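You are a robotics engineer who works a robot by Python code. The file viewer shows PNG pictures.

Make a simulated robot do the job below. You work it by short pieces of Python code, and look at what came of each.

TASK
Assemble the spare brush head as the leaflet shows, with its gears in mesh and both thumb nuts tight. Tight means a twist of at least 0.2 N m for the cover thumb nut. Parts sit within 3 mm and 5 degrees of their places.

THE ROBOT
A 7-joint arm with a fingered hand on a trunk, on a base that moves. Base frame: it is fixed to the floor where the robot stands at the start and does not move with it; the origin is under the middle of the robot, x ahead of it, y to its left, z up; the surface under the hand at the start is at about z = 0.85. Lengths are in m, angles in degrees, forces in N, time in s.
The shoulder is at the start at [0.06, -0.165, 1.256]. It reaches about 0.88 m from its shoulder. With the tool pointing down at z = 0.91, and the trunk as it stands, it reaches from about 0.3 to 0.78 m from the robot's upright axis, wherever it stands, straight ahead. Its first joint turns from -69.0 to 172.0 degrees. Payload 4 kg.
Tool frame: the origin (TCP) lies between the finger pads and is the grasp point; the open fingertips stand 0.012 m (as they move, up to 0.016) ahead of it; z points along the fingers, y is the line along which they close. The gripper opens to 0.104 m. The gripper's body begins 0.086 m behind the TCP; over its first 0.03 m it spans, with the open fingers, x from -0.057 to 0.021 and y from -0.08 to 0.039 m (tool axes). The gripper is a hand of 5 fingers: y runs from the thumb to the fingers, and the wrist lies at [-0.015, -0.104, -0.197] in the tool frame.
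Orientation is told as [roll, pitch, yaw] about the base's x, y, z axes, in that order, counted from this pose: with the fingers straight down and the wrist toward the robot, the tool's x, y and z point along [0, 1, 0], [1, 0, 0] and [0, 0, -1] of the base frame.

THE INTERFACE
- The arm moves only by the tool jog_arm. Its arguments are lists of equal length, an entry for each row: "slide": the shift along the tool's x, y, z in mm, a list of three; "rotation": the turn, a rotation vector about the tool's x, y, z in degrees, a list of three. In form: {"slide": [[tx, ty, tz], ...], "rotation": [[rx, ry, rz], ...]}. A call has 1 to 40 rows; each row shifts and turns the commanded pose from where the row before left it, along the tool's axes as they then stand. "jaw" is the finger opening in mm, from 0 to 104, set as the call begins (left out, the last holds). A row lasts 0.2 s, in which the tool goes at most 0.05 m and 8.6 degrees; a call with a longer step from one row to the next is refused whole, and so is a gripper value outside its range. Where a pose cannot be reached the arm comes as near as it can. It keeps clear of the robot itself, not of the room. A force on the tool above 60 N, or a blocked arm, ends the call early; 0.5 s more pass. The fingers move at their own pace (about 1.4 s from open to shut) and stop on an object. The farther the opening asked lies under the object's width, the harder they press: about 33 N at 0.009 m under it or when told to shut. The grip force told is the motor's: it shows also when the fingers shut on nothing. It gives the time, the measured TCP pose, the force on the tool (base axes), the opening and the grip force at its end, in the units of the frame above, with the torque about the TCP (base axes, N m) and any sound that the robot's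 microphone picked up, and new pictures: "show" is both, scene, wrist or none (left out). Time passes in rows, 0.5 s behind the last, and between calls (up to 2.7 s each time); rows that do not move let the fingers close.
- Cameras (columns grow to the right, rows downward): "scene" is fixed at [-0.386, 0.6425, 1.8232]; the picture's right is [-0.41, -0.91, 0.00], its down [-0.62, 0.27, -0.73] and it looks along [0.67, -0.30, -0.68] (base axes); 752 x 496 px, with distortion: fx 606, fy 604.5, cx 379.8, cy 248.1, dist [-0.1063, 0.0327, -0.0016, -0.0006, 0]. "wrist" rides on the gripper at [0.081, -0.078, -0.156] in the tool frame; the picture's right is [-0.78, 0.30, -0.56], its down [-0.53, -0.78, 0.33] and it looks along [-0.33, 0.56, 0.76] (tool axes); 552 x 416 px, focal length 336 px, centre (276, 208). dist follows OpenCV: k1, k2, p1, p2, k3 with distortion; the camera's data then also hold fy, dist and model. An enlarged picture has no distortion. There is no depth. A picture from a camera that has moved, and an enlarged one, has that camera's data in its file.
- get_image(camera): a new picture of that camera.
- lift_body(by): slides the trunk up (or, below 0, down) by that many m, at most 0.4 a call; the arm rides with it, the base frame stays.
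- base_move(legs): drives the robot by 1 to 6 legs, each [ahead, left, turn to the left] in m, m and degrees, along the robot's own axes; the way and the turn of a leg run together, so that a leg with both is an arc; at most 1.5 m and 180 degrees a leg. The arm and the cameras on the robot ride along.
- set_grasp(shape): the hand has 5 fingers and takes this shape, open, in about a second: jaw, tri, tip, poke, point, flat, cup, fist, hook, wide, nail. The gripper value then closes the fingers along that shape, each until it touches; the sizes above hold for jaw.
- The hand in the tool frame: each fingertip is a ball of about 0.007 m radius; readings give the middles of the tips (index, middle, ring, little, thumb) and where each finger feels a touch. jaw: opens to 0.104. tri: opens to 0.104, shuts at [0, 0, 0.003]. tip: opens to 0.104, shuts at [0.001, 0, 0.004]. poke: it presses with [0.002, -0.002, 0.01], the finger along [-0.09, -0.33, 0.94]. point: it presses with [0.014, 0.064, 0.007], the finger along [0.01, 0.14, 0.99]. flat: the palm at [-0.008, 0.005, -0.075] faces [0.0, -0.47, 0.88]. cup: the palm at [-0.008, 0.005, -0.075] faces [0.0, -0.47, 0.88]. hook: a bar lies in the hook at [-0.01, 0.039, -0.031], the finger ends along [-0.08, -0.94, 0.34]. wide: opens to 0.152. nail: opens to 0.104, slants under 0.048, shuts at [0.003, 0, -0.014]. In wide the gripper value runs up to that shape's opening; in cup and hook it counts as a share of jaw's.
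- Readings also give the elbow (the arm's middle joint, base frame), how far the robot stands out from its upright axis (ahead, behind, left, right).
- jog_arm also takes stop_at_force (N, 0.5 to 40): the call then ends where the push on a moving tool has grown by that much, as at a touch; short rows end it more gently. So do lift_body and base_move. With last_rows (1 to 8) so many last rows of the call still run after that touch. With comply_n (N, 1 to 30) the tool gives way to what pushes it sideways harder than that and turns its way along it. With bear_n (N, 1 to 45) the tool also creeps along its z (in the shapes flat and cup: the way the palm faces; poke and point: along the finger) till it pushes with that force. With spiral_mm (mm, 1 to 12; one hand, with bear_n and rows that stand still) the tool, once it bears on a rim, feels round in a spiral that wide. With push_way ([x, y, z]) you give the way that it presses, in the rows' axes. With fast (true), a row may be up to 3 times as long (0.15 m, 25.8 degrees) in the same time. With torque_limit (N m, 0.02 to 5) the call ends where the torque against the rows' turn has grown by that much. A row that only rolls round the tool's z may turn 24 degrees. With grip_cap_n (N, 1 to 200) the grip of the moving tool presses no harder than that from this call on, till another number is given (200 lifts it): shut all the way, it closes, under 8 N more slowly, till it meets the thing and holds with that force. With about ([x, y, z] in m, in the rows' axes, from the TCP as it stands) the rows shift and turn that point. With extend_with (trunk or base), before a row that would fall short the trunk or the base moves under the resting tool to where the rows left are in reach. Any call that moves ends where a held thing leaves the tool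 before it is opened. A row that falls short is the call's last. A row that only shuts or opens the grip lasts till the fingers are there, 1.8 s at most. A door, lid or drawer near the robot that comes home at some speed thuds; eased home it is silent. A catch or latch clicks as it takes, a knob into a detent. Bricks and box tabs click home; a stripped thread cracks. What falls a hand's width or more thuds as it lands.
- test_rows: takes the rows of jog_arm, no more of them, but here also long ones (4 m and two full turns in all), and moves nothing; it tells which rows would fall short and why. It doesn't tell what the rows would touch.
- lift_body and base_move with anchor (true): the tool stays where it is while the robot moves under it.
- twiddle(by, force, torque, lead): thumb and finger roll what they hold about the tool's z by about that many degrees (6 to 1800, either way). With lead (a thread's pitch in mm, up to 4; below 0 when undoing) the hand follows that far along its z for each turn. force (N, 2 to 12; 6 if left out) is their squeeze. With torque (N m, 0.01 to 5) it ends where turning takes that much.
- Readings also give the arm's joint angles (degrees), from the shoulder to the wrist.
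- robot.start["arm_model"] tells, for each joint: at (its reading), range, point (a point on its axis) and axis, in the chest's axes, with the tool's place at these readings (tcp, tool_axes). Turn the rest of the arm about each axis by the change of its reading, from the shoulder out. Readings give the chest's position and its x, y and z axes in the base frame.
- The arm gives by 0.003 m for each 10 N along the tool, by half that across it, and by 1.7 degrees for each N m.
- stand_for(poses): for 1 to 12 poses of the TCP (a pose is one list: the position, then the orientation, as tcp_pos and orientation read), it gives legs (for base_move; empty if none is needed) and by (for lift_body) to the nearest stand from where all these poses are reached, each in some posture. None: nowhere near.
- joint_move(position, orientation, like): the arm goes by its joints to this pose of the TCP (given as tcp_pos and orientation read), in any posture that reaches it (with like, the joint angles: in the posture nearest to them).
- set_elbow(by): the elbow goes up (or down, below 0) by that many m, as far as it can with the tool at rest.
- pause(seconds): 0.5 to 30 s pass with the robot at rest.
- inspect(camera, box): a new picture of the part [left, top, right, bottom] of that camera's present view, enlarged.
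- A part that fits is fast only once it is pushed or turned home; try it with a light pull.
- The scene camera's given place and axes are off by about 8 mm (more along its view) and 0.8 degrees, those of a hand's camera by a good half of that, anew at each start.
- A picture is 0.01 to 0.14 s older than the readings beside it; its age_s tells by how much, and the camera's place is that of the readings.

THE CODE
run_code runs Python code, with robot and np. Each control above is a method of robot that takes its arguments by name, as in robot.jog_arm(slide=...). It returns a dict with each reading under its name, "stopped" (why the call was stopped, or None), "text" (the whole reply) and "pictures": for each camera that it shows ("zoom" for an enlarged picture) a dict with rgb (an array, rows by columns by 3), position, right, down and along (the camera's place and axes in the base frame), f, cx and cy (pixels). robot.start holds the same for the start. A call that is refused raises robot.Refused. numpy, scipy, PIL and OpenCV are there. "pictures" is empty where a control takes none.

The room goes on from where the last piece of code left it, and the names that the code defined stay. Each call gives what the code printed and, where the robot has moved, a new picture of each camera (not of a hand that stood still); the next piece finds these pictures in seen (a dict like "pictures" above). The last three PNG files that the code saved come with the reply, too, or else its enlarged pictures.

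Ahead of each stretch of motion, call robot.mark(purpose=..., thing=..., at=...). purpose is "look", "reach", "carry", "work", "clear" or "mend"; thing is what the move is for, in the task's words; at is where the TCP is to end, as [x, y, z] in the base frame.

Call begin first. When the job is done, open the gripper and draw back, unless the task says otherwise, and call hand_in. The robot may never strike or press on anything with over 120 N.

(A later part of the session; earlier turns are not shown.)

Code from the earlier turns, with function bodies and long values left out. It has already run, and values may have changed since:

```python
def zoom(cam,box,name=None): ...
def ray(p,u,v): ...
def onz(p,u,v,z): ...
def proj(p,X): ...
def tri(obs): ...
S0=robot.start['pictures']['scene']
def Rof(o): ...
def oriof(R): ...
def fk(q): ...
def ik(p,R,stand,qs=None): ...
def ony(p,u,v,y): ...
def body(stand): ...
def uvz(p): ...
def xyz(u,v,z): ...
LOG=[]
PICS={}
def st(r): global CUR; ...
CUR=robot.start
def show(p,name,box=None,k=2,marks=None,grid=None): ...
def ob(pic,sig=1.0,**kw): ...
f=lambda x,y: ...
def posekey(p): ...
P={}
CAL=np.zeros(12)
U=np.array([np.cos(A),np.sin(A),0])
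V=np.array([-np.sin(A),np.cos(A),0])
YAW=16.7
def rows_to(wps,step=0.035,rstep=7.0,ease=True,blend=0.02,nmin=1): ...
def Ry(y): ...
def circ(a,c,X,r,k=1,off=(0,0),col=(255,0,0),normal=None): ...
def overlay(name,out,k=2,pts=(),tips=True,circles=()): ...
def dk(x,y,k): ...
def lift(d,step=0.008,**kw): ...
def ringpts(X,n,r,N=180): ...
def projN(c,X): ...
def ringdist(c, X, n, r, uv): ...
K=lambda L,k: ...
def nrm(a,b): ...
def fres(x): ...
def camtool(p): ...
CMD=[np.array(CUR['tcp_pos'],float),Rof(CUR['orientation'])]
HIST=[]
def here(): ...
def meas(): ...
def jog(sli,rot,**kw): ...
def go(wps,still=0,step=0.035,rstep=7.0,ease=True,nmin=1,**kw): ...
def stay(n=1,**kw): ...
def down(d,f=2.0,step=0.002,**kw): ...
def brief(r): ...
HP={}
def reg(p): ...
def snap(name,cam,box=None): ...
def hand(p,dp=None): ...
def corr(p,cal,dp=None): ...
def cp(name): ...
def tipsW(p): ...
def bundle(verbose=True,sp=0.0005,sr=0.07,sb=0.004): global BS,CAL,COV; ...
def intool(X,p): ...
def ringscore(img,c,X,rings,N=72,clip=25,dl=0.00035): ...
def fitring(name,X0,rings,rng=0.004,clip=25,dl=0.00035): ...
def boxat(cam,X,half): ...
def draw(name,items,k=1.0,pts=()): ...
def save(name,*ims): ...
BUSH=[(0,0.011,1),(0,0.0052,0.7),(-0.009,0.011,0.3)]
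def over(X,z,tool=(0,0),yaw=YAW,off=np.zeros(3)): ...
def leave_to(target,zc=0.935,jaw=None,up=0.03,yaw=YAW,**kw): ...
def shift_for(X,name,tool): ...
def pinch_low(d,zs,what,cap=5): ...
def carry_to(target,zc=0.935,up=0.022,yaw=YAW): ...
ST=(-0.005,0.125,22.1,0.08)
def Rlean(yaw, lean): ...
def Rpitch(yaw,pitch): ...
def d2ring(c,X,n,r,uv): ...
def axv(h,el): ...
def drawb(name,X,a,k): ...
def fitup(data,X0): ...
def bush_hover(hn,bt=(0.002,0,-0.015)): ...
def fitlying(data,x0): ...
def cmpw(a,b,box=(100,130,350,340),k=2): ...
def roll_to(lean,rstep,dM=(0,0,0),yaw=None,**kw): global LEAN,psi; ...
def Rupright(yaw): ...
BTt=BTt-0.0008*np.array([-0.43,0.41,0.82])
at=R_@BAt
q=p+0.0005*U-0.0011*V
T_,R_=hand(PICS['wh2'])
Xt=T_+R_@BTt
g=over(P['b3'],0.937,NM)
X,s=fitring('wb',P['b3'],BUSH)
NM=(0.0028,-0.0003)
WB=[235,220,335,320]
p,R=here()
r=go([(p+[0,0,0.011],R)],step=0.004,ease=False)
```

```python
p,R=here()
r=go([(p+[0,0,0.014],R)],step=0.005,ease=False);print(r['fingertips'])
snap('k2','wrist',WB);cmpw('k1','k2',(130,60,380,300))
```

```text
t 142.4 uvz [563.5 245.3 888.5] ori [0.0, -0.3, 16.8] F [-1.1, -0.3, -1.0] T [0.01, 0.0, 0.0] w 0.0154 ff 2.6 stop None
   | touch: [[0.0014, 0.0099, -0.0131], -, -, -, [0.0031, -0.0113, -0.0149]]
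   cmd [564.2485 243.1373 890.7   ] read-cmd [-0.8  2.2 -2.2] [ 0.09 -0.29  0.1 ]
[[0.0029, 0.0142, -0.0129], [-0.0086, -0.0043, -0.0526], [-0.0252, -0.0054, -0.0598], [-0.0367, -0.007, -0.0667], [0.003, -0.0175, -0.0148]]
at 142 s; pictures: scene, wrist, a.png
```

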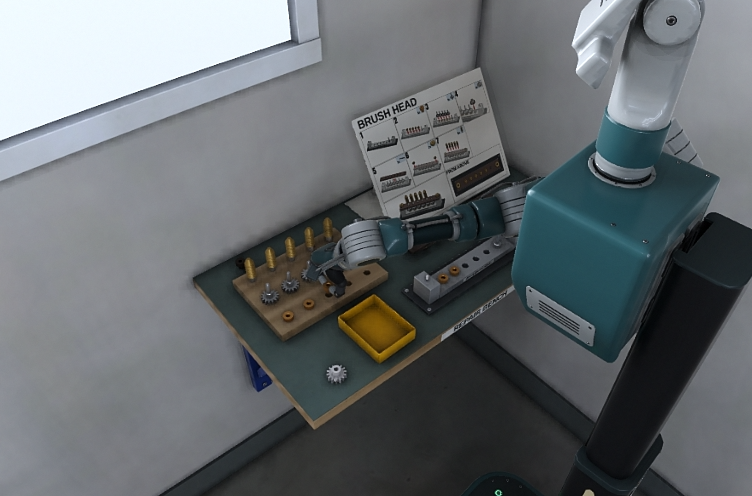

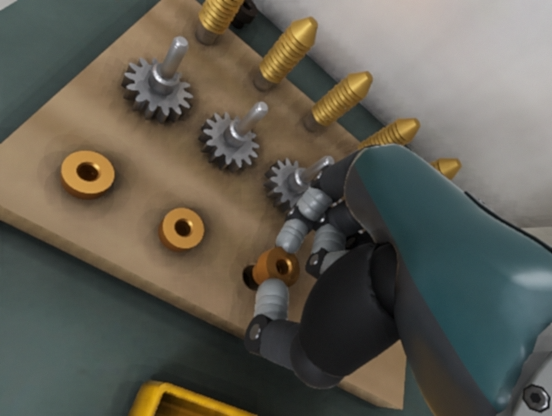

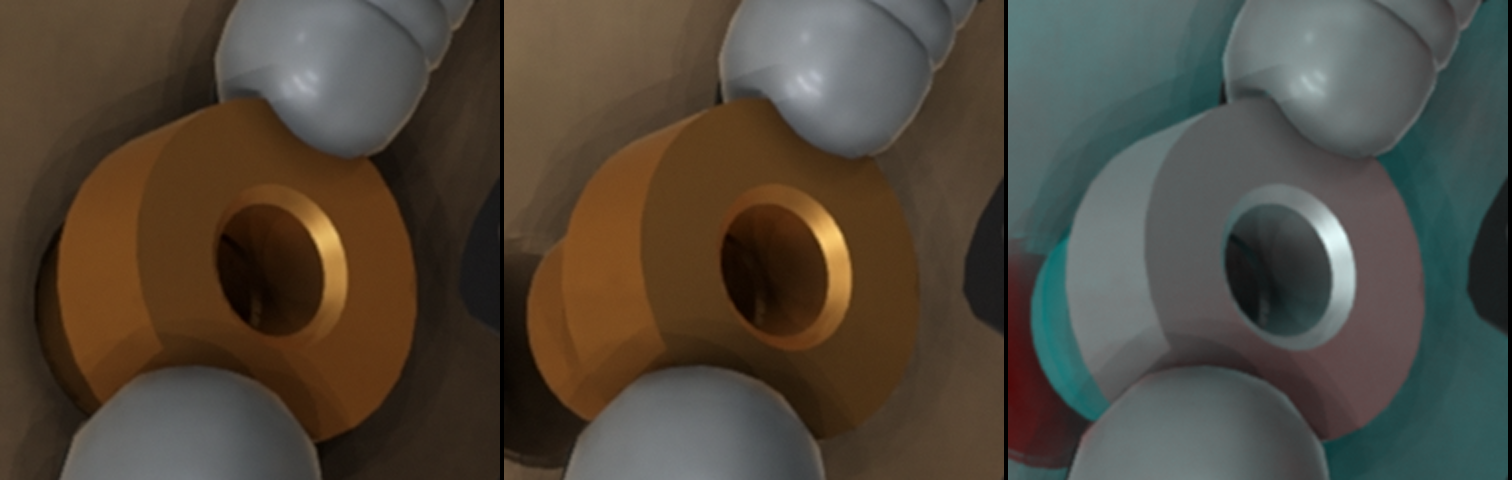

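```python
def smooth(pts,it=2):
    pts=[np.array(p,float) for p in pts]
    for _ in range(it):
        q=[pts[0]]
        for i,(a,b) in enumerate(zip(pts[:-1],pts[1:])):
            if i>0:q.append(a*.75+b*.25)
            if i<len(pts)-2:q.append(a*.25+b*.75)
        q.append(pts[-1]);pts=q
    return pts[1:]
def long_go(wps,step,rstep=3,**kw):
    sli,rot=rows_to(wps,step,rstep)
    n=int(np.ceil(len(sli)/40));m=int(np.ceil(len(sli)/n))
    for i in range(n):
        r=jog(sli[i*m:(i+1)*m],rot[i*m:(i+1)*m],**kw)
        if r['stopped']:break
    return r
def bush_carry(hn,step=0.010):
    g=over(P[hn],0.896,(0.0026,-0.0005),off=0.0015*V);p,R=here();v0=uvz(p)[1]
    robot.mark(purpose='carry',thing='bushing',at=[g[0],g[1],0.866])
    pts=smooth([p,xyz(.558,v0-0.025,.901),xyz(.545,.10,.901),xyz(.54,.02,.901),g+xyz(.025,.012,.005),g])
    return long_go([(q,R) for q in pts],step)
r=bush_carry('h3')
snap('k3','wrist',WB);cmpw('k2','k3',(130,60,380,300));import shutil;shutil.copy('a.png','b.png')
d=bush_hover('h3',(0.0026,-0.0005,-0.015))
```

```text
t 149.9 uvz [437.5 -42.7 893.2] ori [0.0, -0.3, 16.8] F [-0.2, -0.1, -0.4] T [-0.01, 0.0, 0.01] w 0.0154 ff 3.1 stop None
   | touch: [[0.0021, 0.0091, -0.0122], -, -, -, [0.003, -0.0108, -0.0149]]
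   cmd [438.1769 -44.5534 896.    ] read-cmd [-0.7  1.8 -2.8] [ 0.09 -0.29  0.1 ]
held in tool [  1.789   -0.912  -15.0029] 37.53581619262695 hole [437.3291 -39.877  871.5929] 34.958473205566406 shift [1.0503 0.7354 0.    ]
at 150 s; pictures: scene, wrist, b.png, a.png
```

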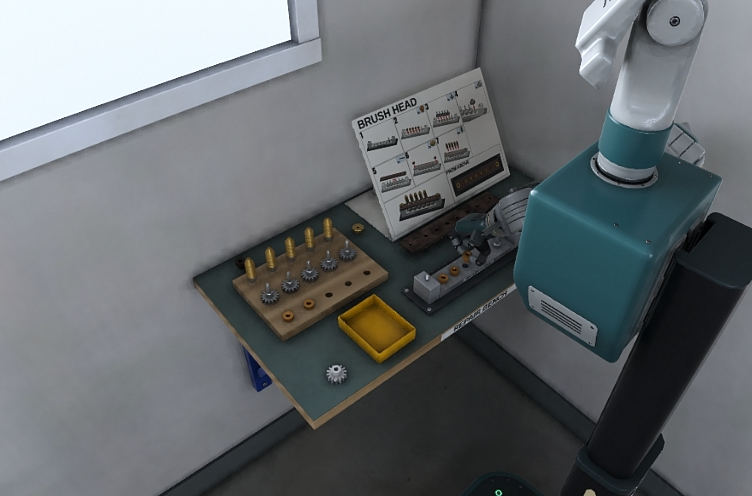

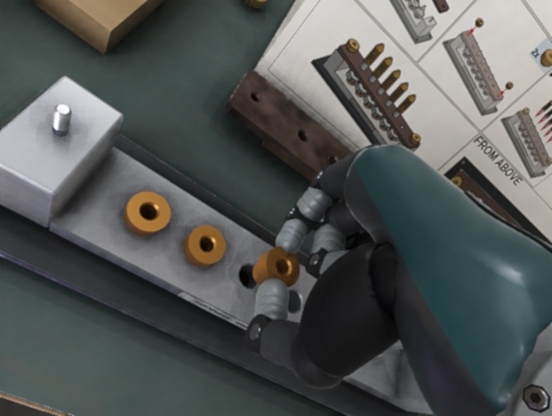

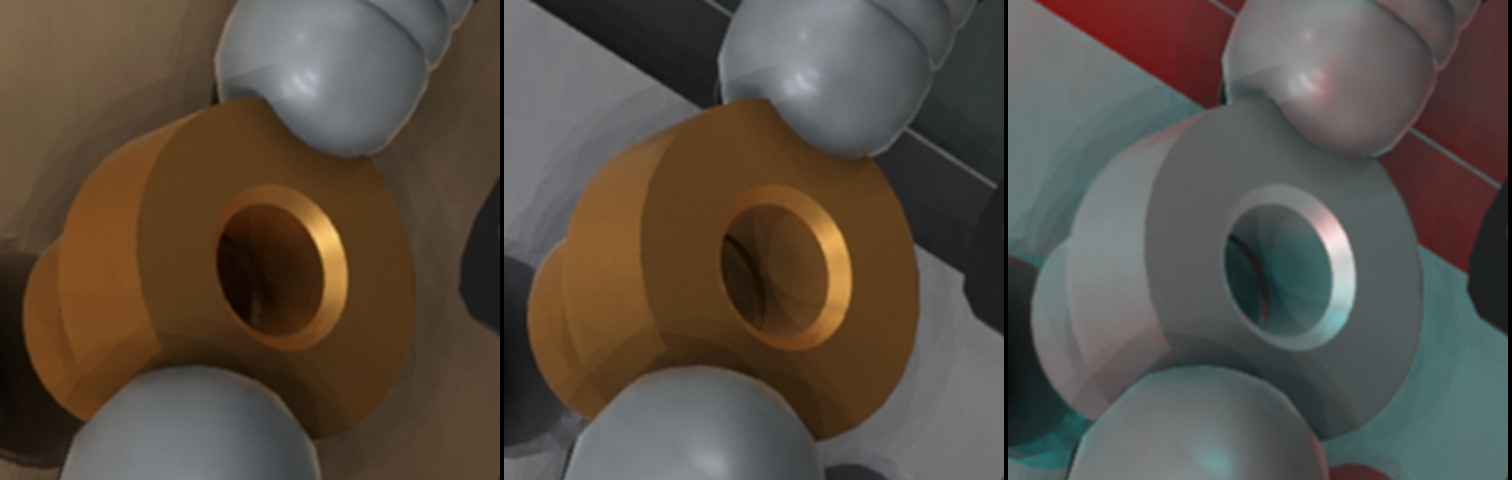

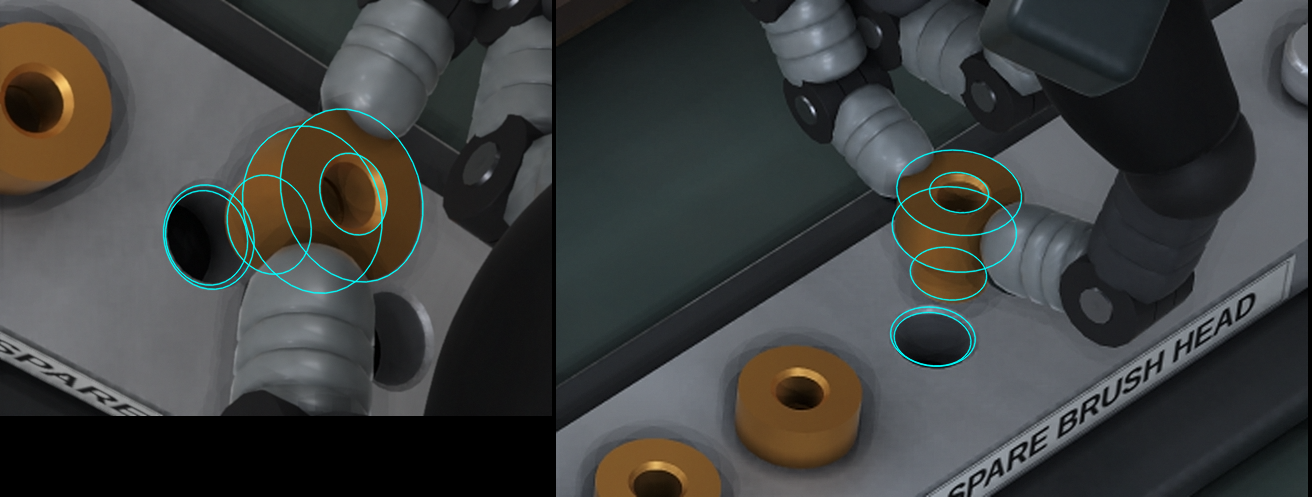

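```python
def bush_insert(d,hn,f=2.5):
    p,R=here();q=p+d
    r=go([(q-[0,0,0.010],R)],step=0.005,ease=False)
    r=down(0.023,f,0.003)
    snap('sh','scene',boxat('scene',P[hn]+[0,0,0.02],30));snap('k4','wrist',WB)
    save('b.png',PICS['k4']['rgb'],draw('sh',[(P[hn]+[0,0,0.009],BUSH)]))
    return r
def next_bush(bn,what):
    robot.mark(purpose='clear',thing='bushing',at=list(here()[0]+[0,0,0.03]))
    stay(1,jaw=33)
    g=over(P[bn],0.897,NM,off=0.0018*V-0.0005*U)
    robot.mark(purpose='reach',thing=what,at=[g[0],g[1],0.866])
    r=leave_to(g)
    snap('wb','wrist',boxat('wrist',P[bn],55))
    X,s=fitring('wb',P[bn],BUSH);print('bush',uvz(X)*1000,s,'in tool',intool(X,PICS['wb'])*1000)
    snap('sh','scene',boxat('scene',P['h3'],50))
    save('a.png',draw('wb',[(X,BUSH)]),draw('sh',[(P['h%d'%i]+[0,0,0.009],BUSH) for i in range(1,6)]))
    return X
r=bush_insert(0.0012*U+0.0006*V,'h3')
if r['tcp_pos'][2]<0.869: X=next_bush('b2','fourth bushing')
```

```text
t 150.9 uvz [437.8 -42.4 883.6] ori [0.0, -0.3, 16.8] F [0.1, -0.3, 0.4] T [-0.01, 0.0, 0.0] w 0.0154 ff 2.4 stop None
   | touch: [[0.002, 0.0084, -0.0132], -, -, -, [0.0032, -0.0113, -0.015]]
   cmd [439.3769 -43.9534 886.    ] read-cmd [-1.6  1.6 -2.4] [ 0.09 -0.29  0.1 ]
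t 153.1 uvz [438.5 -42.6 865.3] ori [0.0, -0.3, 16.8] F [-1.3, -0.7, -0.3] T [0.02, 0.04, -0.03] w 0.0158 ff 3.4 stop stopped in row 8: the force on the tool changed by as much as was asked; the commanded pose now lies on the row's line, as far along as the tool got
   | touch: [[0.002, 0.0089, -0.012], -, -, -, [0.0032, -0.0112, -0.0151]]
   cmd [439.3769 -43.9534 865.3   ] read-cmd [-0.9  1.4 -0. ] [ 0.09 -0.29  0.1 ]
t 154.6 uvz [438.5 -42.9 866.3] ori [-0.1, -0.3, 16.8] F [0.2, -0.1, 1.0] T [0.01, -0.01, 0.02] w 0.0374 ff 0.0 stop None
   | mean force: [-0.12, 0.05, 1.01]
   | touch: [[0.0055, 0.0234, -0.0062], -, -, -, -]
   cmd [439.3769 -43.9534 865.3   ] read-cmd [-0.9  1.   1. ] [-0.01 -0.32  0.1 ]
t 158.4 uvz [562.4 296.3 896.7] ori [-0.1, -0.2, 16.8] F [1.0, 1.3, -0.1] T [0.04, 0.0, 0.01] w 0.0332 ff 0.0 stop None
   cmd [563.7893 293.8518 897.    ] read-cmd [-1.4  2.4 -0.3] [-0.04 -0.22  0.1 ]
bush [563.646  298.6435 879.647 ] 41.47979736328125 in tool [ 2.7053  0.8339 16.4214]
at 158 s; pictures: scene, wrist, b.png, a.png
```

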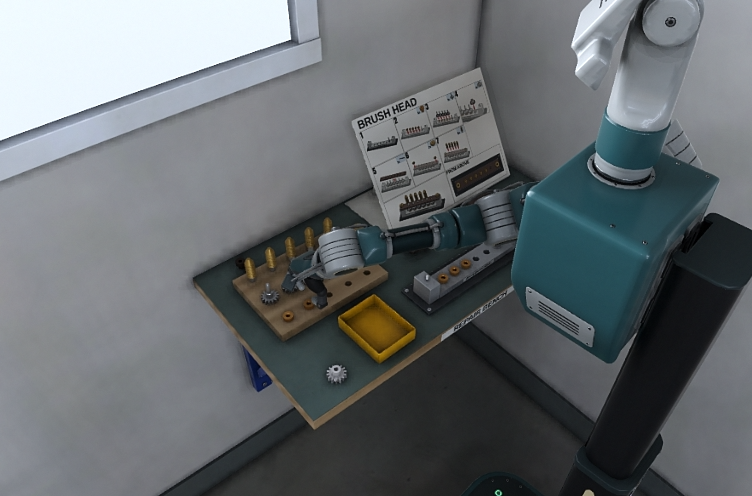

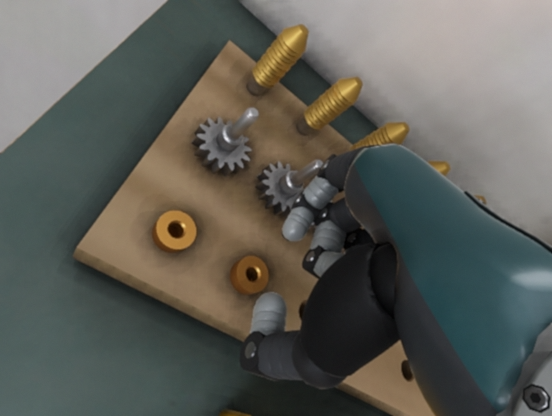

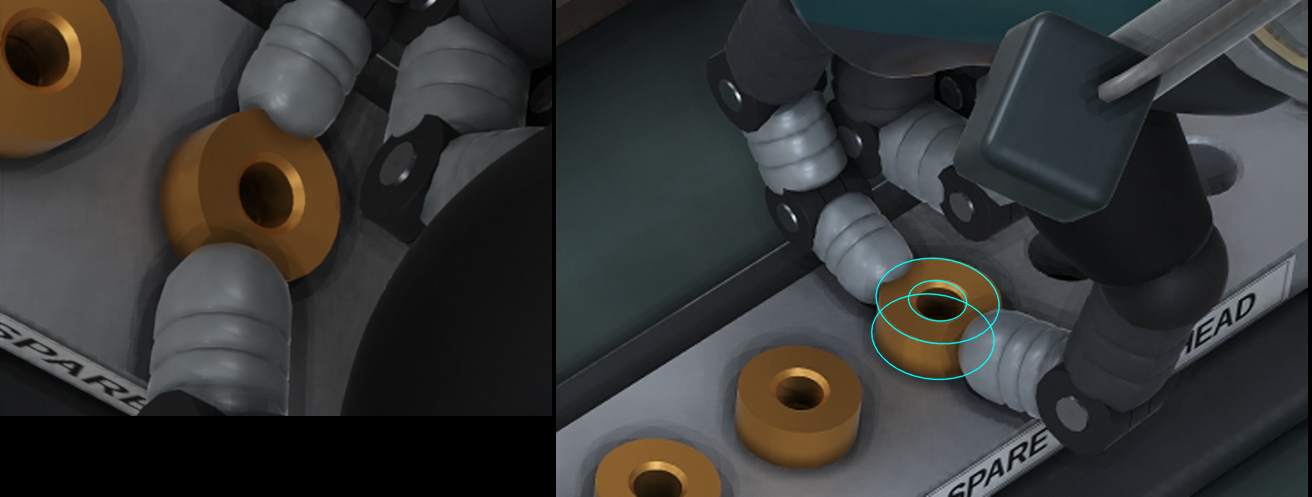

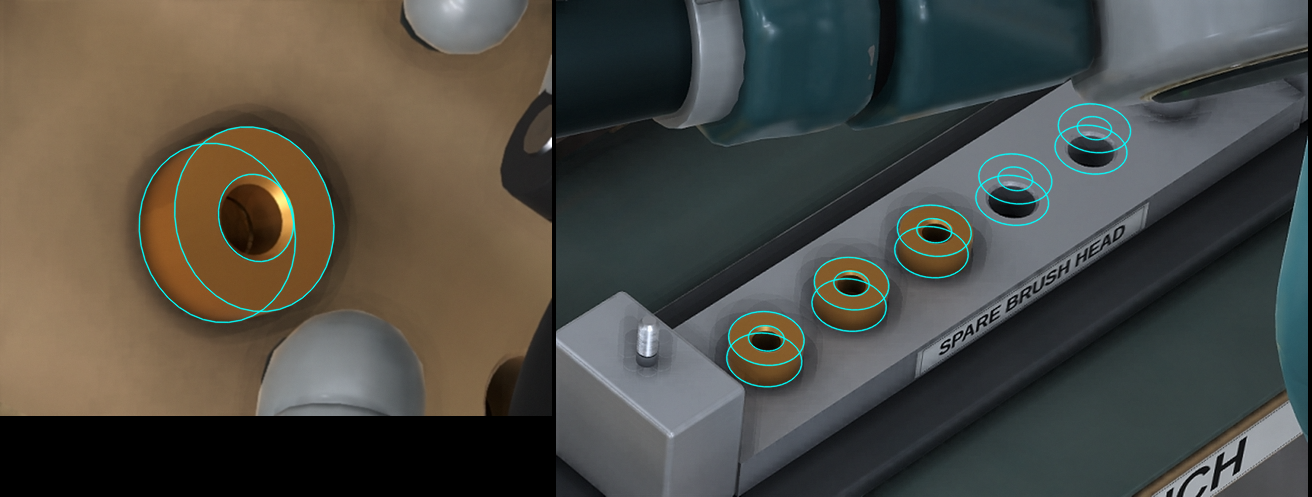

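```python
def bush_pick(X,what,hn):
    r=pinch_low(shift_for(X,'wb',NM),0.8655,what,cap=3)
    snap('k0','wrist',WB);p,R=here()
    robot.mark(purpose='carry',thing=what,at=list(over(P[hn],0.866)))
    r=go([(p+[0,0,0.025],R)],step=0.0045,ease=False);print(r['fingertips'])
    snap('k2','wrist',WB);cmpw('k0','k2',(130,60,380,300))
bush_pick(X,'fourth bushing','h4')
```

```text
t 159.5 uvz [563.7 294.6 870.9] ori [-0.1, -0.3, 16.8] F [0.6, -0.4, -0.2] T [-0.01, 0.02, 0.03] w 0.0332 ff 0.2 stop None
   cmd [564.9801 293.7231 870.5   ] read-cmd [-1.2  0.9  0.4] [-0.01 -0.32  0.1 ]
t 161.0 uvz [563.6 296.7 865.2] ori [0.0, -0.3, 16.7] F [0.5, -1.2, 1.1] T [0.07, -0.06, -0.01] w 0.0332 ff 0.2 stop stopped in row 5: the force on the tool changed by as much as was asked; the commanded pose now lies on the row's line, as far along as the tool got
   | touch: [[0.0058, 0.0187, -0.0062], -, -, -, -]
   cmd [564.9801 293.7231 865.2   ] read-cmd [-1.3  3.  -0. ] [ 0.09 -0.29 -0.  ]
t 163.0 uvz [563.9 294.4 864. ] ori [0.0, -0.4, 16.7] F [0.1, -0.1, 3.1] T [0.04, -0.07, 0.0] w 0.0163 ff 2.9 stop None
   | mean force: [0.51, 0.9, 3.68]
   | touch: [[0.0034, 0.0112, -0.0093], -, -, -, [0.0034, -0.011, -0.0147]]
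   cmd [564.9801 293.7231 864.    ] read-cmd [-1.1  0.7  0. ] [ 0.11 -0.38 -0.  ]
[0.0039, 0.0141, -0.0137] [0.003, -0.0171, -0.0152]
t 164.6 uvz [562.9 296.9 888.7] ori [-0.1, -0.3, 16.8] F [-0.6, 0.1, -1.3] T [0.06, -0.03, 0.0] w 0.0158 ff 3.3 stop None
   | touch: [[0.0029, 0.0085, -0.0129], -, -, -, [0.0014, -0.0109, -0.0142]]
   cmd [564.9801 293.7231 889.    ] read-cmd [-2.1  3.2 -0.3] [-0.01 -0.32  0.1 ]
[[0.0035, 0.015, -0.0128], [-0.0089, -0.0036, -0.053], [-0.0249, -0.0056, -0.0605], [-0.0363, -0.0071, -0.0648], [0.003, -0.0171, -0.0152]]
at 165 s; pictures: scene, wrist, a.png
```

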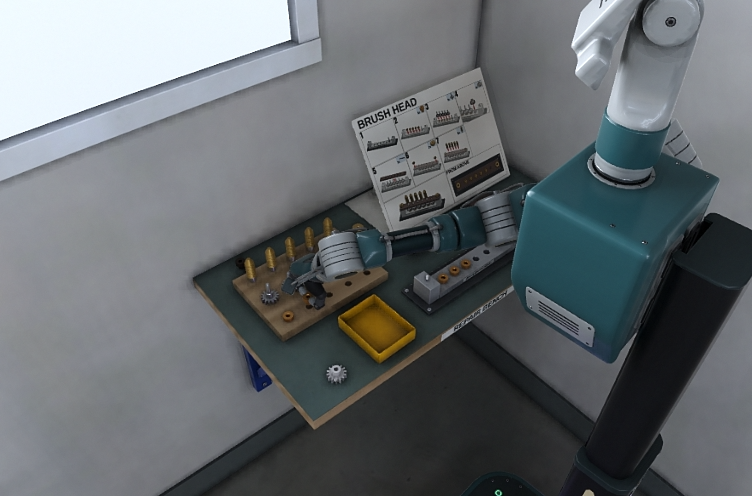

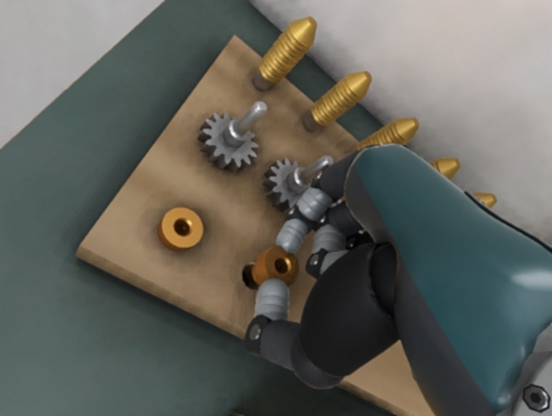

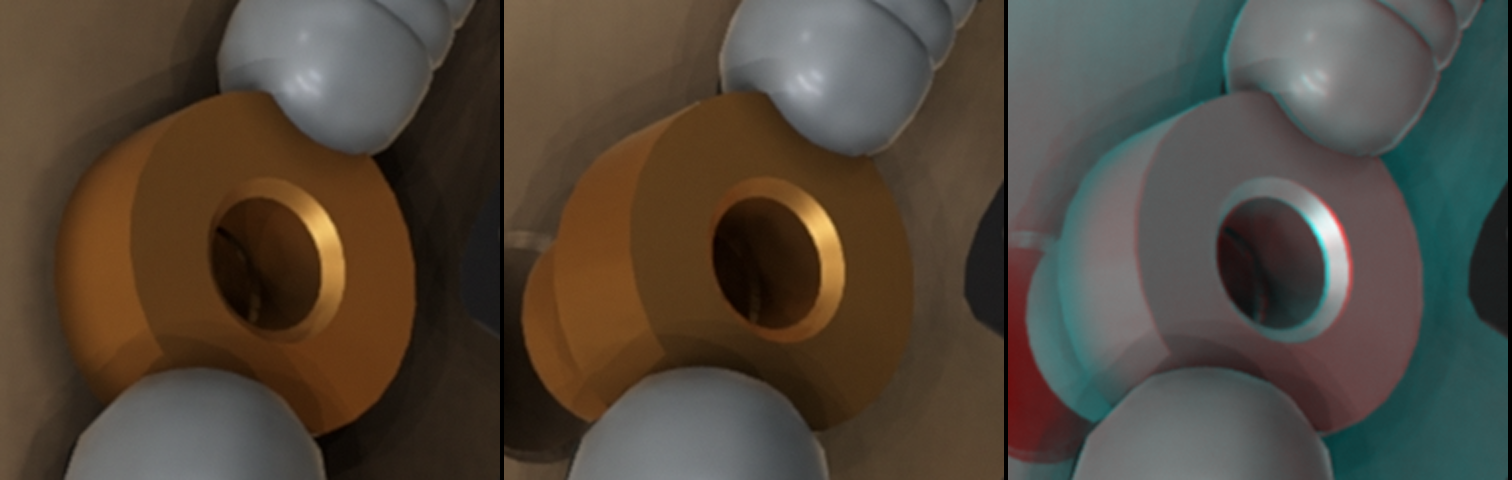

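```python
HOLE=[(0,0.0078,1),(-0.0007,0.0070,1)]
def bush_carry(hn,step=0.010,yaw=YAW,off=0.0015*V-0.001*U):
    g=over(P[hn],0.897,(0.0022,-0.0005),yaw,off=off);p,R=here();v0=uvz(p)[1]
    pts=smooth([p,xyz(.558,v0-0.025,.901),xyz(.545,.10,.901),xyz(.535,.01,.901),g+xyz(.025,.018,.005),g])
    return long_go([(q,R) for q in pts],step)
r=bush_carry('h4',0.0108)
snap('k3','wrist',WB);cmpw('k2','k3',(130,60,380,300));shutil.copy('a.png','b.png')
d=bush_hover('h4',(0.0026,-0.0005,-0.015))
```

```text
t 169.5 uvz [539.2  83.5 900.4] ori [0.0, -0.3, 16.8] F [-0.6, 0.5, -0.1] T [0.03, -0.01, -0.03] w 0.0069 ff 0.1 stop stopped in row 21: the held thing left the tool; the commanded pose is now the measured one
   cmd [542.9083  83.1691 901.    ] read-cmd [-3.7  0.3 -0.6] [ 0.09 -0.29  0.1 ]
held in tool [  1.7414   1.8334 -14.9869] 14.40634822845459 hole [442.6655 -72.7781 871.6019] 0.0 shift [ -98.9026 -158.261     0.    ]
at 170 s; pictures: scene, wrist, b.png, a.png
```

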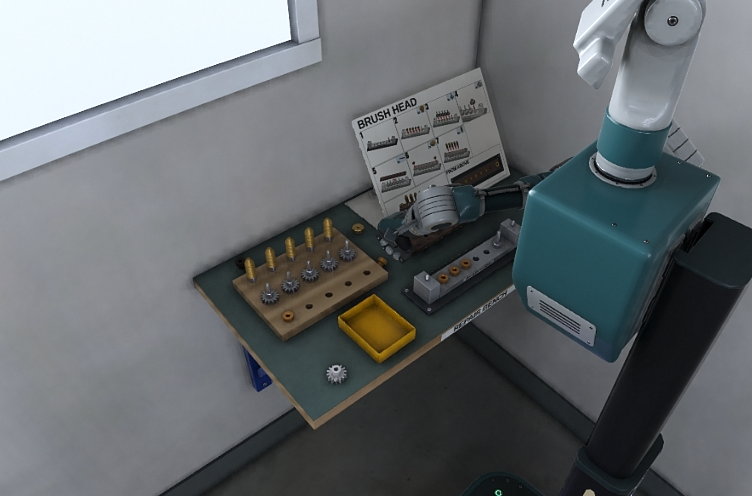

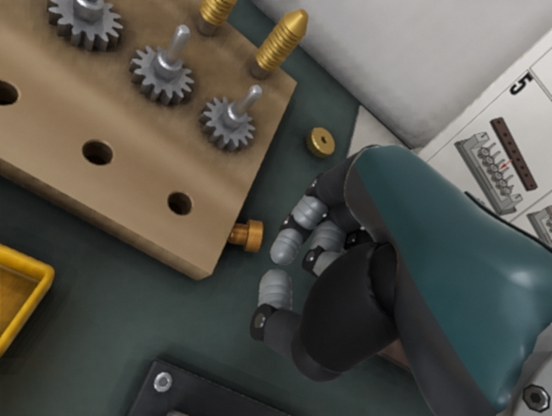

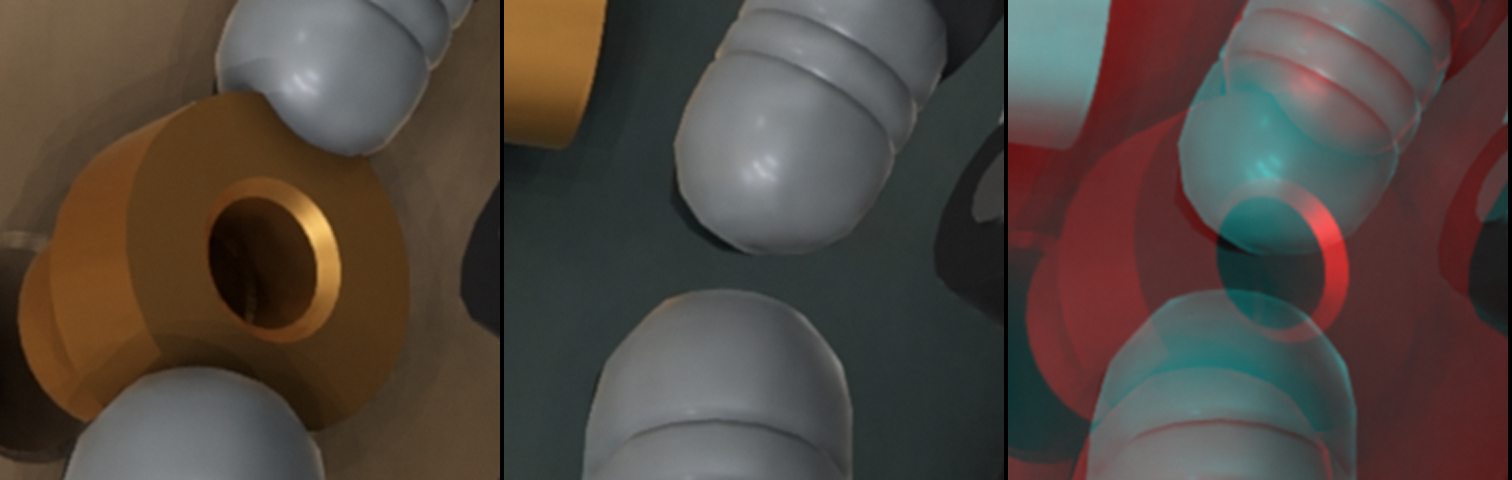

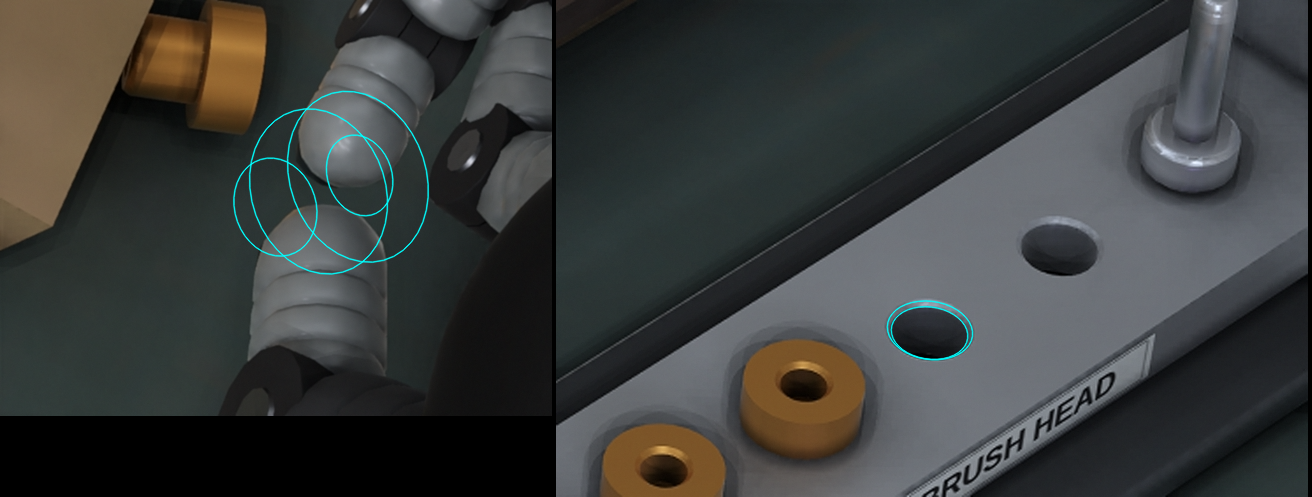

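```python
keep=here();CMD[0]=HIST[-2][0].copy()
g=over(P['h4'],0.897,(0.0022,-0.0005),YAW,off=0.0015*V-0.001*U);p,R=here();v0=uvz(p)[1]
pts=smooth([p,xyz(.558,v0-0.025,.901),xyz(.545,.10,.901),xyz(.535,.01,.901),g+xyz(.025,.018,.005),g])
sli,rot=rows_to([(q,R) for q in pts],0.0108,3);print(len(sli));print(np.array(sli).round(1)[:24].T)
CMD[0]=HP[posekey(PICS['k3'])][0].copy()
print(LOG[-1]['text'])
print([(l['clock'],l['joint angles']) for l in LOG[-12:]])
snap('wd','wrist',[195,195,295,270]);snap('sd','scene',boxat('scene',xyz(.57,.092,.862),22))
show(PICS['wd'],'a.png',k=1.5);show(PICS['sd'],'b.png',k=1.3)
```

```text
41
[[ -3.8  -9.2 -10.1 -10.3 -10.4 -10.4 -10.5 -10.5 -10.5 -10.5 -10.5 -10.5 -10.5 -10.5 -10.5 -10.5 -10.5 -10.5 -10.5 -10.5 -10.4 -10.4 -10.4 -10.4]
 [ -1.1  -2.6  -1.7  -1.4  -1.1  -1.1  -0.9  -0.9  -0.9  -0.8  -0.8  -0.8  -0.8  -0.8  -0.9  -0.9  -0.9  -0.9  -0.9  -0.9  -1.   -1.   -1.1  -1.2]
 [ -1.8  -4.4  -2.1  -1.5  -0.6  -0.6  -0.3  -0.2  -0.2  -0.1   0.    0.    0.    0.    0.    0.    0.    0.    0.    0.    0.    0.    0.    0. ]]
clock: 169.5
tcp_pos: [0.4925, 0.2349, 0.9004]
orientation: [0.0, -0.3, 16.8]
wrist_force: [-0.6, 0.5, -0.1]
torque: [0.03, -0.01, -0.03]
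gripper_width: 0.0069
finger_force: 0.1
shape: nail
fingertips: [[0.004, 0.0075, -0.0129], [-0.0089, -0.0042, -0.047], [-0.0253, -0.0072, -0.0549], [-0.0359, -0.0087, -0.0623], [0.002, -0.0123, -0.014]]
joint angles: [33.6, 36.5, -63.4, 108.3, 11.1, -76.7, 69.3]
elbow: [0.3365, -0.1254, 1.1054]
joints allow a turn about the tool's z of: [60.0, -230.0]
trunk travel left (down, up): [-0.83, 0.08]
robot x, y, heading: [-0.0052, 0.1248, 22.1]
stands out: [0.557, 0.24, 0.24, 0.43]
chest position: [0.0007, 0.12, 1.3347]
chest axes: [[0.9277, 0.3734, -0.0021], [-0.3733, 0.9277, 0.0022], [0.0027, -0.0013, 1.0]]
stopped in row 21: the held thing left the tool; the commanded pose is now the measured one
[(141.4, [39.9, 10.3, -69.8, 84.3, 5.0, -78.6, 72.9]), (142.4, [40.5, 10.6, -69.1, 86.3, 5.6, -80.7, 72.2]), (149.9, [19.1, 63.6, -63.2, 127.0, 5.8, -65.5, 79.7]), (150.9, [18.5, 62.7, -63.5, 125.3, 4.8, -64.5, 79.8]), (153.1, [17.2, 61.3, -63.8, 122.4, 2.8, -62.6, 80.3]), (154.6, [17.1, 61.2, -63.8, 122.4, 2.7, -62.6, 80.4]), (158.4, [42.1, 2.5, -69.2, 79.6, 4.3, -82.1, 72.3]), (159.5, [41.2, 2.1, -70.7, 75.8, 3.4, -78.2, 73.8]), (161.0, [40.9, 1.7, -70.7, 74.5, 3.0, -77.2, 74.0]), (163.0, [40.8, 1.9, -70.7, 74.8, 2.9, -77.2, 74.0]), (164.6, [41.8, 2.2, -69.5, 78.3, 3.8, -80.8, 72.7]), (169.5, [33.6, 36.5, -63.4, 108.3, 11.1, -76.7, 69.3])]
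at 170 s; pictures: a.png, b.png
```

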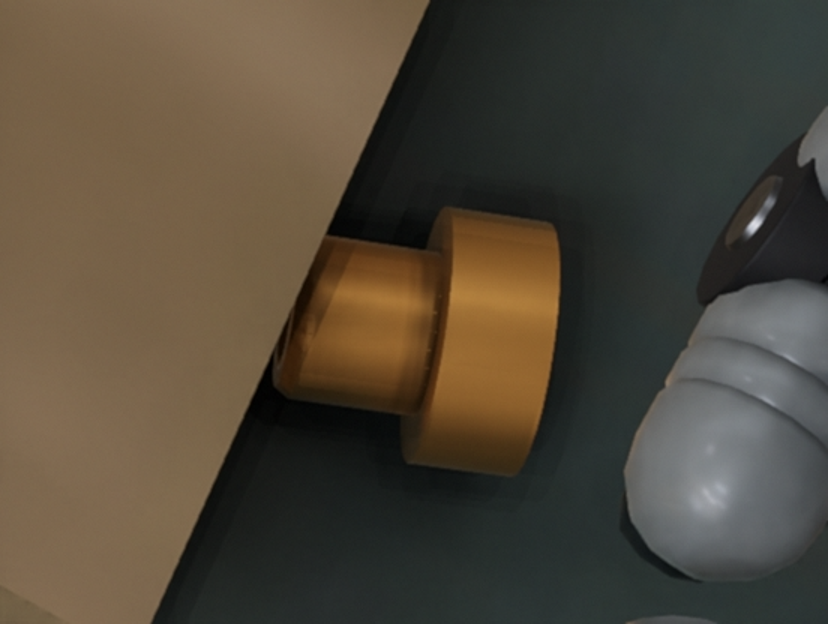

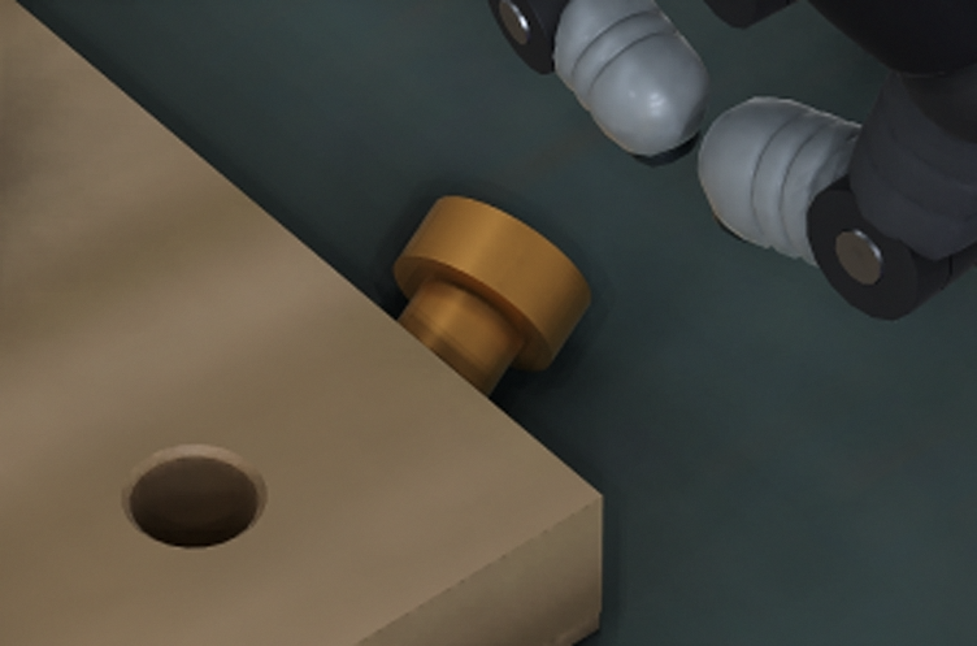

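```python
cw,cs=cp('wd'),cp('sd')
data=[(cw,0,K([(552,224),(560,260),(557,330),(543,410),(520,470)],1.5)),(cw,1,K([(450,209),(452,270),(440,350),(422,420),(408,460),(430,240),(402,435)],1.5)),(cw,2,K([(275,385),(278,355),(296,305)],1.5)),
(cs,0,K([(445,197),(470,198),(520,218),(565,255),(590,295)],1.3)),(cs,1,K([(394,270),(410,256),(450,265),(500,295),(540,335),(550,358),(535,371)],1.3))]
x=fitlying(data,np.r_[xyz(572,85,863),-53,19]);a_=axv(*x[3:]);Ftop=x[:3]/1000
save('a.png',drawb('wd',Ftop,a_,1),drawb('sd',Ftop,a_,1))
print('mid',uvz(Ftop-0.0045*a_)*1000,'end',uvz(Ftop-0.0205*a_)*1000)
Sc=corr(dict(S0,cam='scene'),CAL)
print('leaflet bottom left',tri([(Sc,394,241),(cp('w2a'),463,347)]),uvz(tri([(Sc,394,241),(cp('w2a'),463,347)])[0])*1000)
X,e=tri([(Sc,351,122),(corr(PICS['w2'],CAL),334,150)]);print('top left',uvz(X)*1000,e)
X,e=tri([(Sc,480,68),(corr(PICS['w0'],CAL),406,35)]);print('top right',uvz(X)*1000,e)
X,e=tri([(Sc,509,175),(corr(PICS['w0'],CAL),269,231)]);print('bottom right',uvz(X)*1000,e)
for yw in (20,35,50):
  for ln in (42,50):
    qq,e,m=ik(P['h4']+[0,0,.02],Rlean(yw,ln),ST,np.array([37,40,-92,120,-14,-104,56.]));print(yw,ln,qq.round(0),round(e,1),round(m))
```

```text
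top [577.0278  82.9991 862.3685] head,elev [-56.9747  19.2416] rms 0.22723886370957466
mid [575.8335  87.0764 860.8855] end [571.5873 101.5736 855.6127]
leaflet bottom left (array([0.5879, 0.1927, 0.853 ]), [np.float64(0.0007497174769930702), np.float64(0.0007497174769931936)]) [618.5012  15.5775 853.0048]
top left [ 773.69     13.5366 1108.2594] [np.float64(0.0004667968860327014), np.float64(0.0004667968860324624)]
top right [ 763.2367 -399.6329 1115.0112] [np.float64(0.0006674687417941652), np.float64(0.0006674687417938635)]
bottom right [ 619.9247 -405.2205  850.2835] [np.float64(0.002188219549740351), np.float64(0.002188219549740363)]
20 42 [  27.   47.  -77.  119.  -12. -103.   58.] 0.0 12
20 50 [   9.   37.  -56.  115.  -30. -102.   38.] 0.0 13
35 42 [ 22.  53. -75. 123. -18. -89.  50.] 0.0 21
35 50 [ 26.  50. -83. 120. -23. -97.  49.] 0.0 18
50 42 [ 24.  61. -82. 125. -22. -75.  48.] 0.0 19
50 50 [ 31.  57. -92. 123. -28. -84.  49.] 0.0 21
at 170 s; pictures: a.png
```

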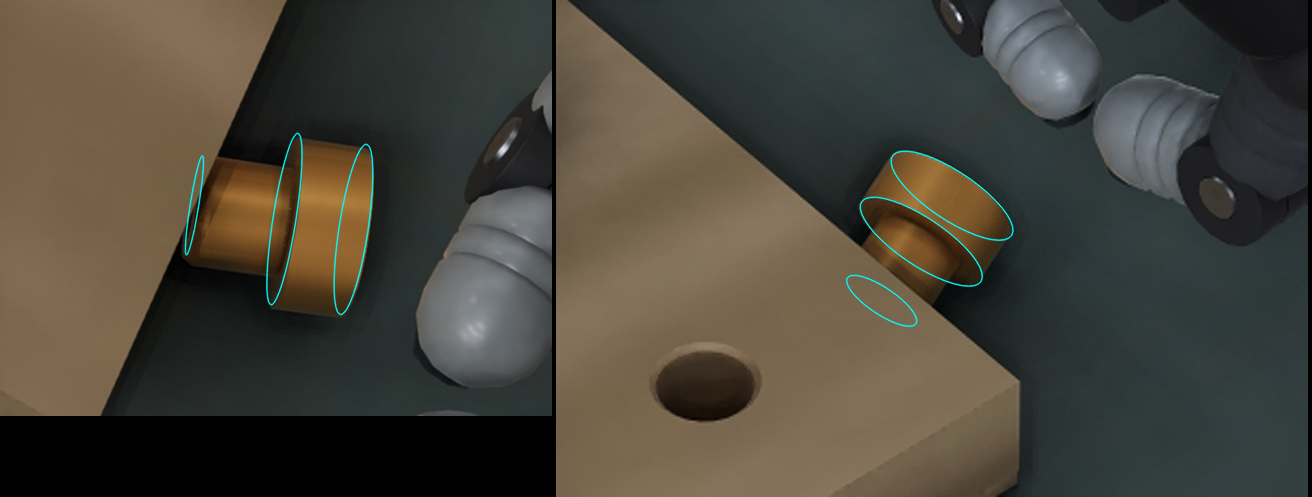

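```python
Ftop=Ftop+0.0006*np.array([-0.45,0.45,0.75]);Fm=Ftop-0.0045*a_
psi=x[3]+90;LEAN=-30;Rg=Rlean(psi,LEAN);TM=np.array([0.0005,-0.0008,0.0038])
g=Fm-Rg@TM
robot.mark(purpose='mend',thing='dropped fourth bushing',at=list(g))
go([(g+[0,0,0.042]-0.01*U,Rlean(psi-8,-22))],step=0.015,rstep=6)
r=st(robot.set_grasp(shape='tip'))
go([(g+[0,0,0.035],Rg),(g+[0,0,0.022],Rg)],step=0.004,rstep=3,jaw=31);print(CUR['fingertips'])
snap('we','wrist',[190,225,320,325]);snap('se','scene',boxat('scene',Fm+[0,0,0.015],35))
save('a.png',drawb('we',Ftop,a_,1.5));overlay('se','c.png',1.3)
print([uvz(t)*1000 for t in tipsW(PICS['we'])],uvz(Fm)*1000)
```

```text
t 171.2 uvz [568.6  85.2 907. ] ori [22.0, -0.6, 25.0] F [-0.1, -1.0, -0.2] T [-0.04, -0.01, 0.0] w 0.0 ff 2.8 stop None
   cmd [567.076   85.3986 906.3764] read-cmd [ 1.5 -0.2  0.6] [ 0.25 -0.54 -0.03]
t 174.3 uvz [580.1  85.9 887.2] ori [29.7, -0.3, 32.7] F [0.1, 0.0, 0.1] T [-0.04, 0.01, -0.01] w 0.0328 ff 0.1 stop None
   cmd [577.076   85.3986 886.3764] read-cmd [3.  0.5 0.8] [-0.09 -0.41 -0.33]
[[-0.0006, 0.0227, 0.0041], [-0.0088, -0.004, -0.0476], [-0.0248, -0.0073, -0.055], [-0.0366, -0.008, -0.0601], [0.0003, -0.0247, 0.0022]]
[array([600.6342,  93.747 , 883.0986]), array([583.82  ,  54.804 , 923.7649]), array([585.5172,  37.0157, 922.2329]), array([588.3876,  24.5475, 920.8026]), array([555.1188,  80.4729, 884.9231])] [575.6525  87.4126 861.3355]
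at 174 s; pictures: scene, wrist, a.png, c.png
```

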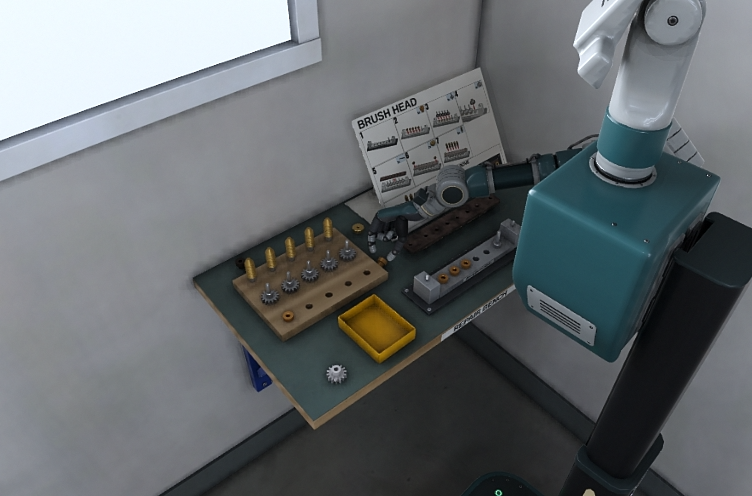

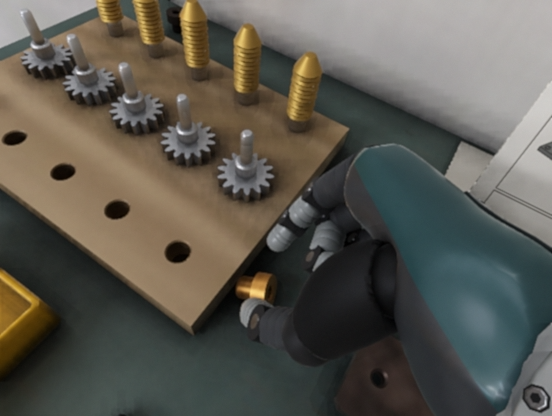

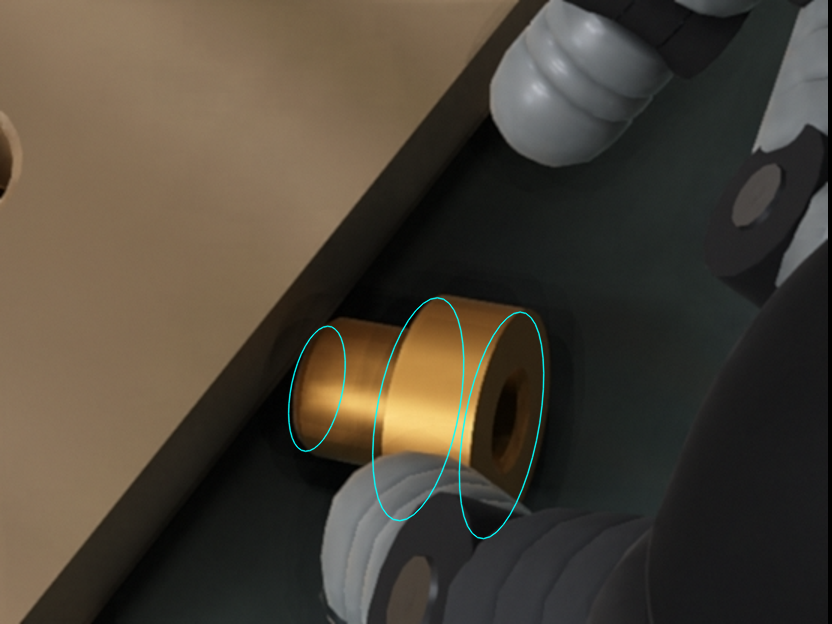

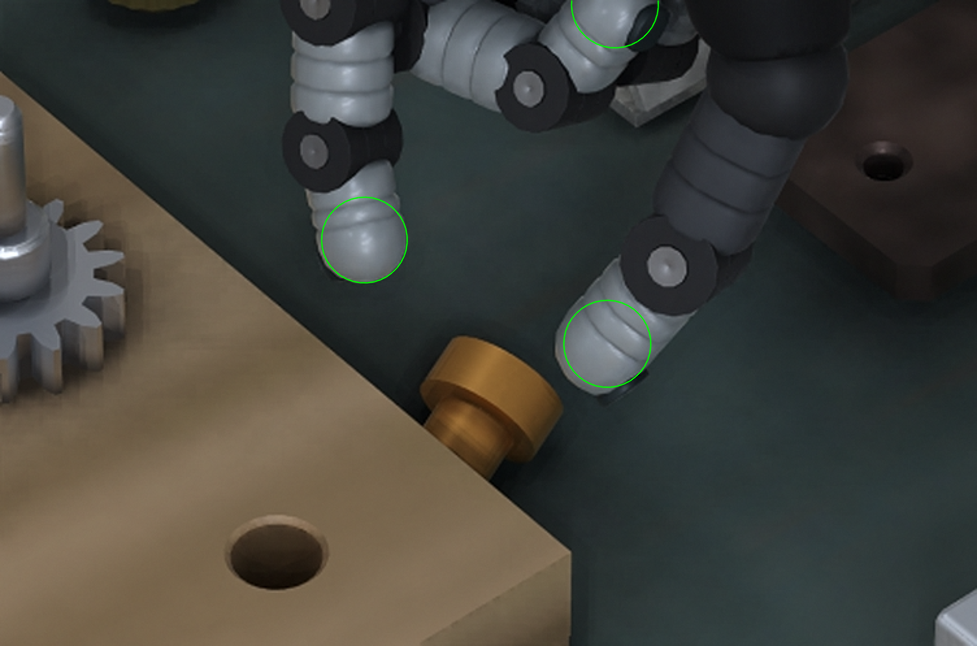

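```python
p,R=here();q=p+xyz(-0.0020,-0.0004,-0.0224)
r=go([(p+xyz(-0.002,-0.0004,-0.007),R),(q,R)],step=0.007,stop_at_force=4)
assert not r['stopped']
r=stay(4,jaw=0,grip_cap_n=3);print(r['fingertips'])
snap('wf','wrist',[215,225,325,310]);snap('sf','scene',boxat('scene',Fm,22))
p,R=here()
r=go([(p+xyz(0.001,-0.004,0.012),R)],step=0.003,ease=False);print(r['fingertips'])
snap('wf2','wrist',[215,225,325,310]);cmpw('wf','wf2');snap('sf2','scene',boxat('scene',Fm+[0,0,0.012],22))
show(PICS['wf2'],'b.png',k=1.5);show(PICS['sf2'],'c.png',k=1.3)
```

```text
t 175.8 uvz [577.8  84.9 864.1] ori [29.7, -0.3, 32.7] F [0.6, 0.3, 0.3] T [0.0, -0.02, 0.01] w 0.033 ff 0.0 stop None
   cmd [575.076   84.9986 863.9764] read-cmd [ 2.7 -0.1  0.1] [-0.09 -0.41 -0.33]
t 177.4 uvz [577.6  84.9 864.4] ori [29.7, -0.3, 32.7] F [-0.1, 0.0, -0.4] T [-0.01, -0.01, -0.02] w 0.0155 ff 3.3 stop None
   | mean force: [-0.04, -0.27, -0.03]
   | touch: [[0.0012, 0.0095, 0.0038], -, -, -, [0.0005, -0.0098, 0.0026]]
   cmd [575.076   84.9986 863.9764] read-cmd [ 2.5 -0.1  0.4] [-0.09 -0.41 -0.33]
[[0.0008, 0.0154, 0.0034], [-0.0081, -0.0029, -0.0524], [-0.0249, -0.0057, -0.0598], [-0.0367, -0.0074, -0.0663], [0.0003, -0.0158, 0.0029]]
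t 178.9 uvz [578.3  79.6 877.5] ori [29.7, -0.3, 32.7] F [0.1, -0.4, -0.1] T [0.03, 0.0, 0.0] w 0.0154 ff 3.3 stop None
   | touch: [[0.0007, 0.0096, 0.0037], -, -, -, [0.0003, -0.0098, 0.0033]]
   cmd [576.076   80.9986 875.9764] read-cmd [ 2.2 -1.4  1.5] [-0.09 -0.41 -0.33]
[[0.0008, 0.0154, 0.0034], [-0.0081, -0.0029, -0.0524], [-0.0249, -0.0057, -0.0598], [-0.0367, -0.0074, -0.0663], [0.0003, -0.0158, 0.0029]]
at 179 s; pictures: scene, wrist, a.png, b.png, c.png
```

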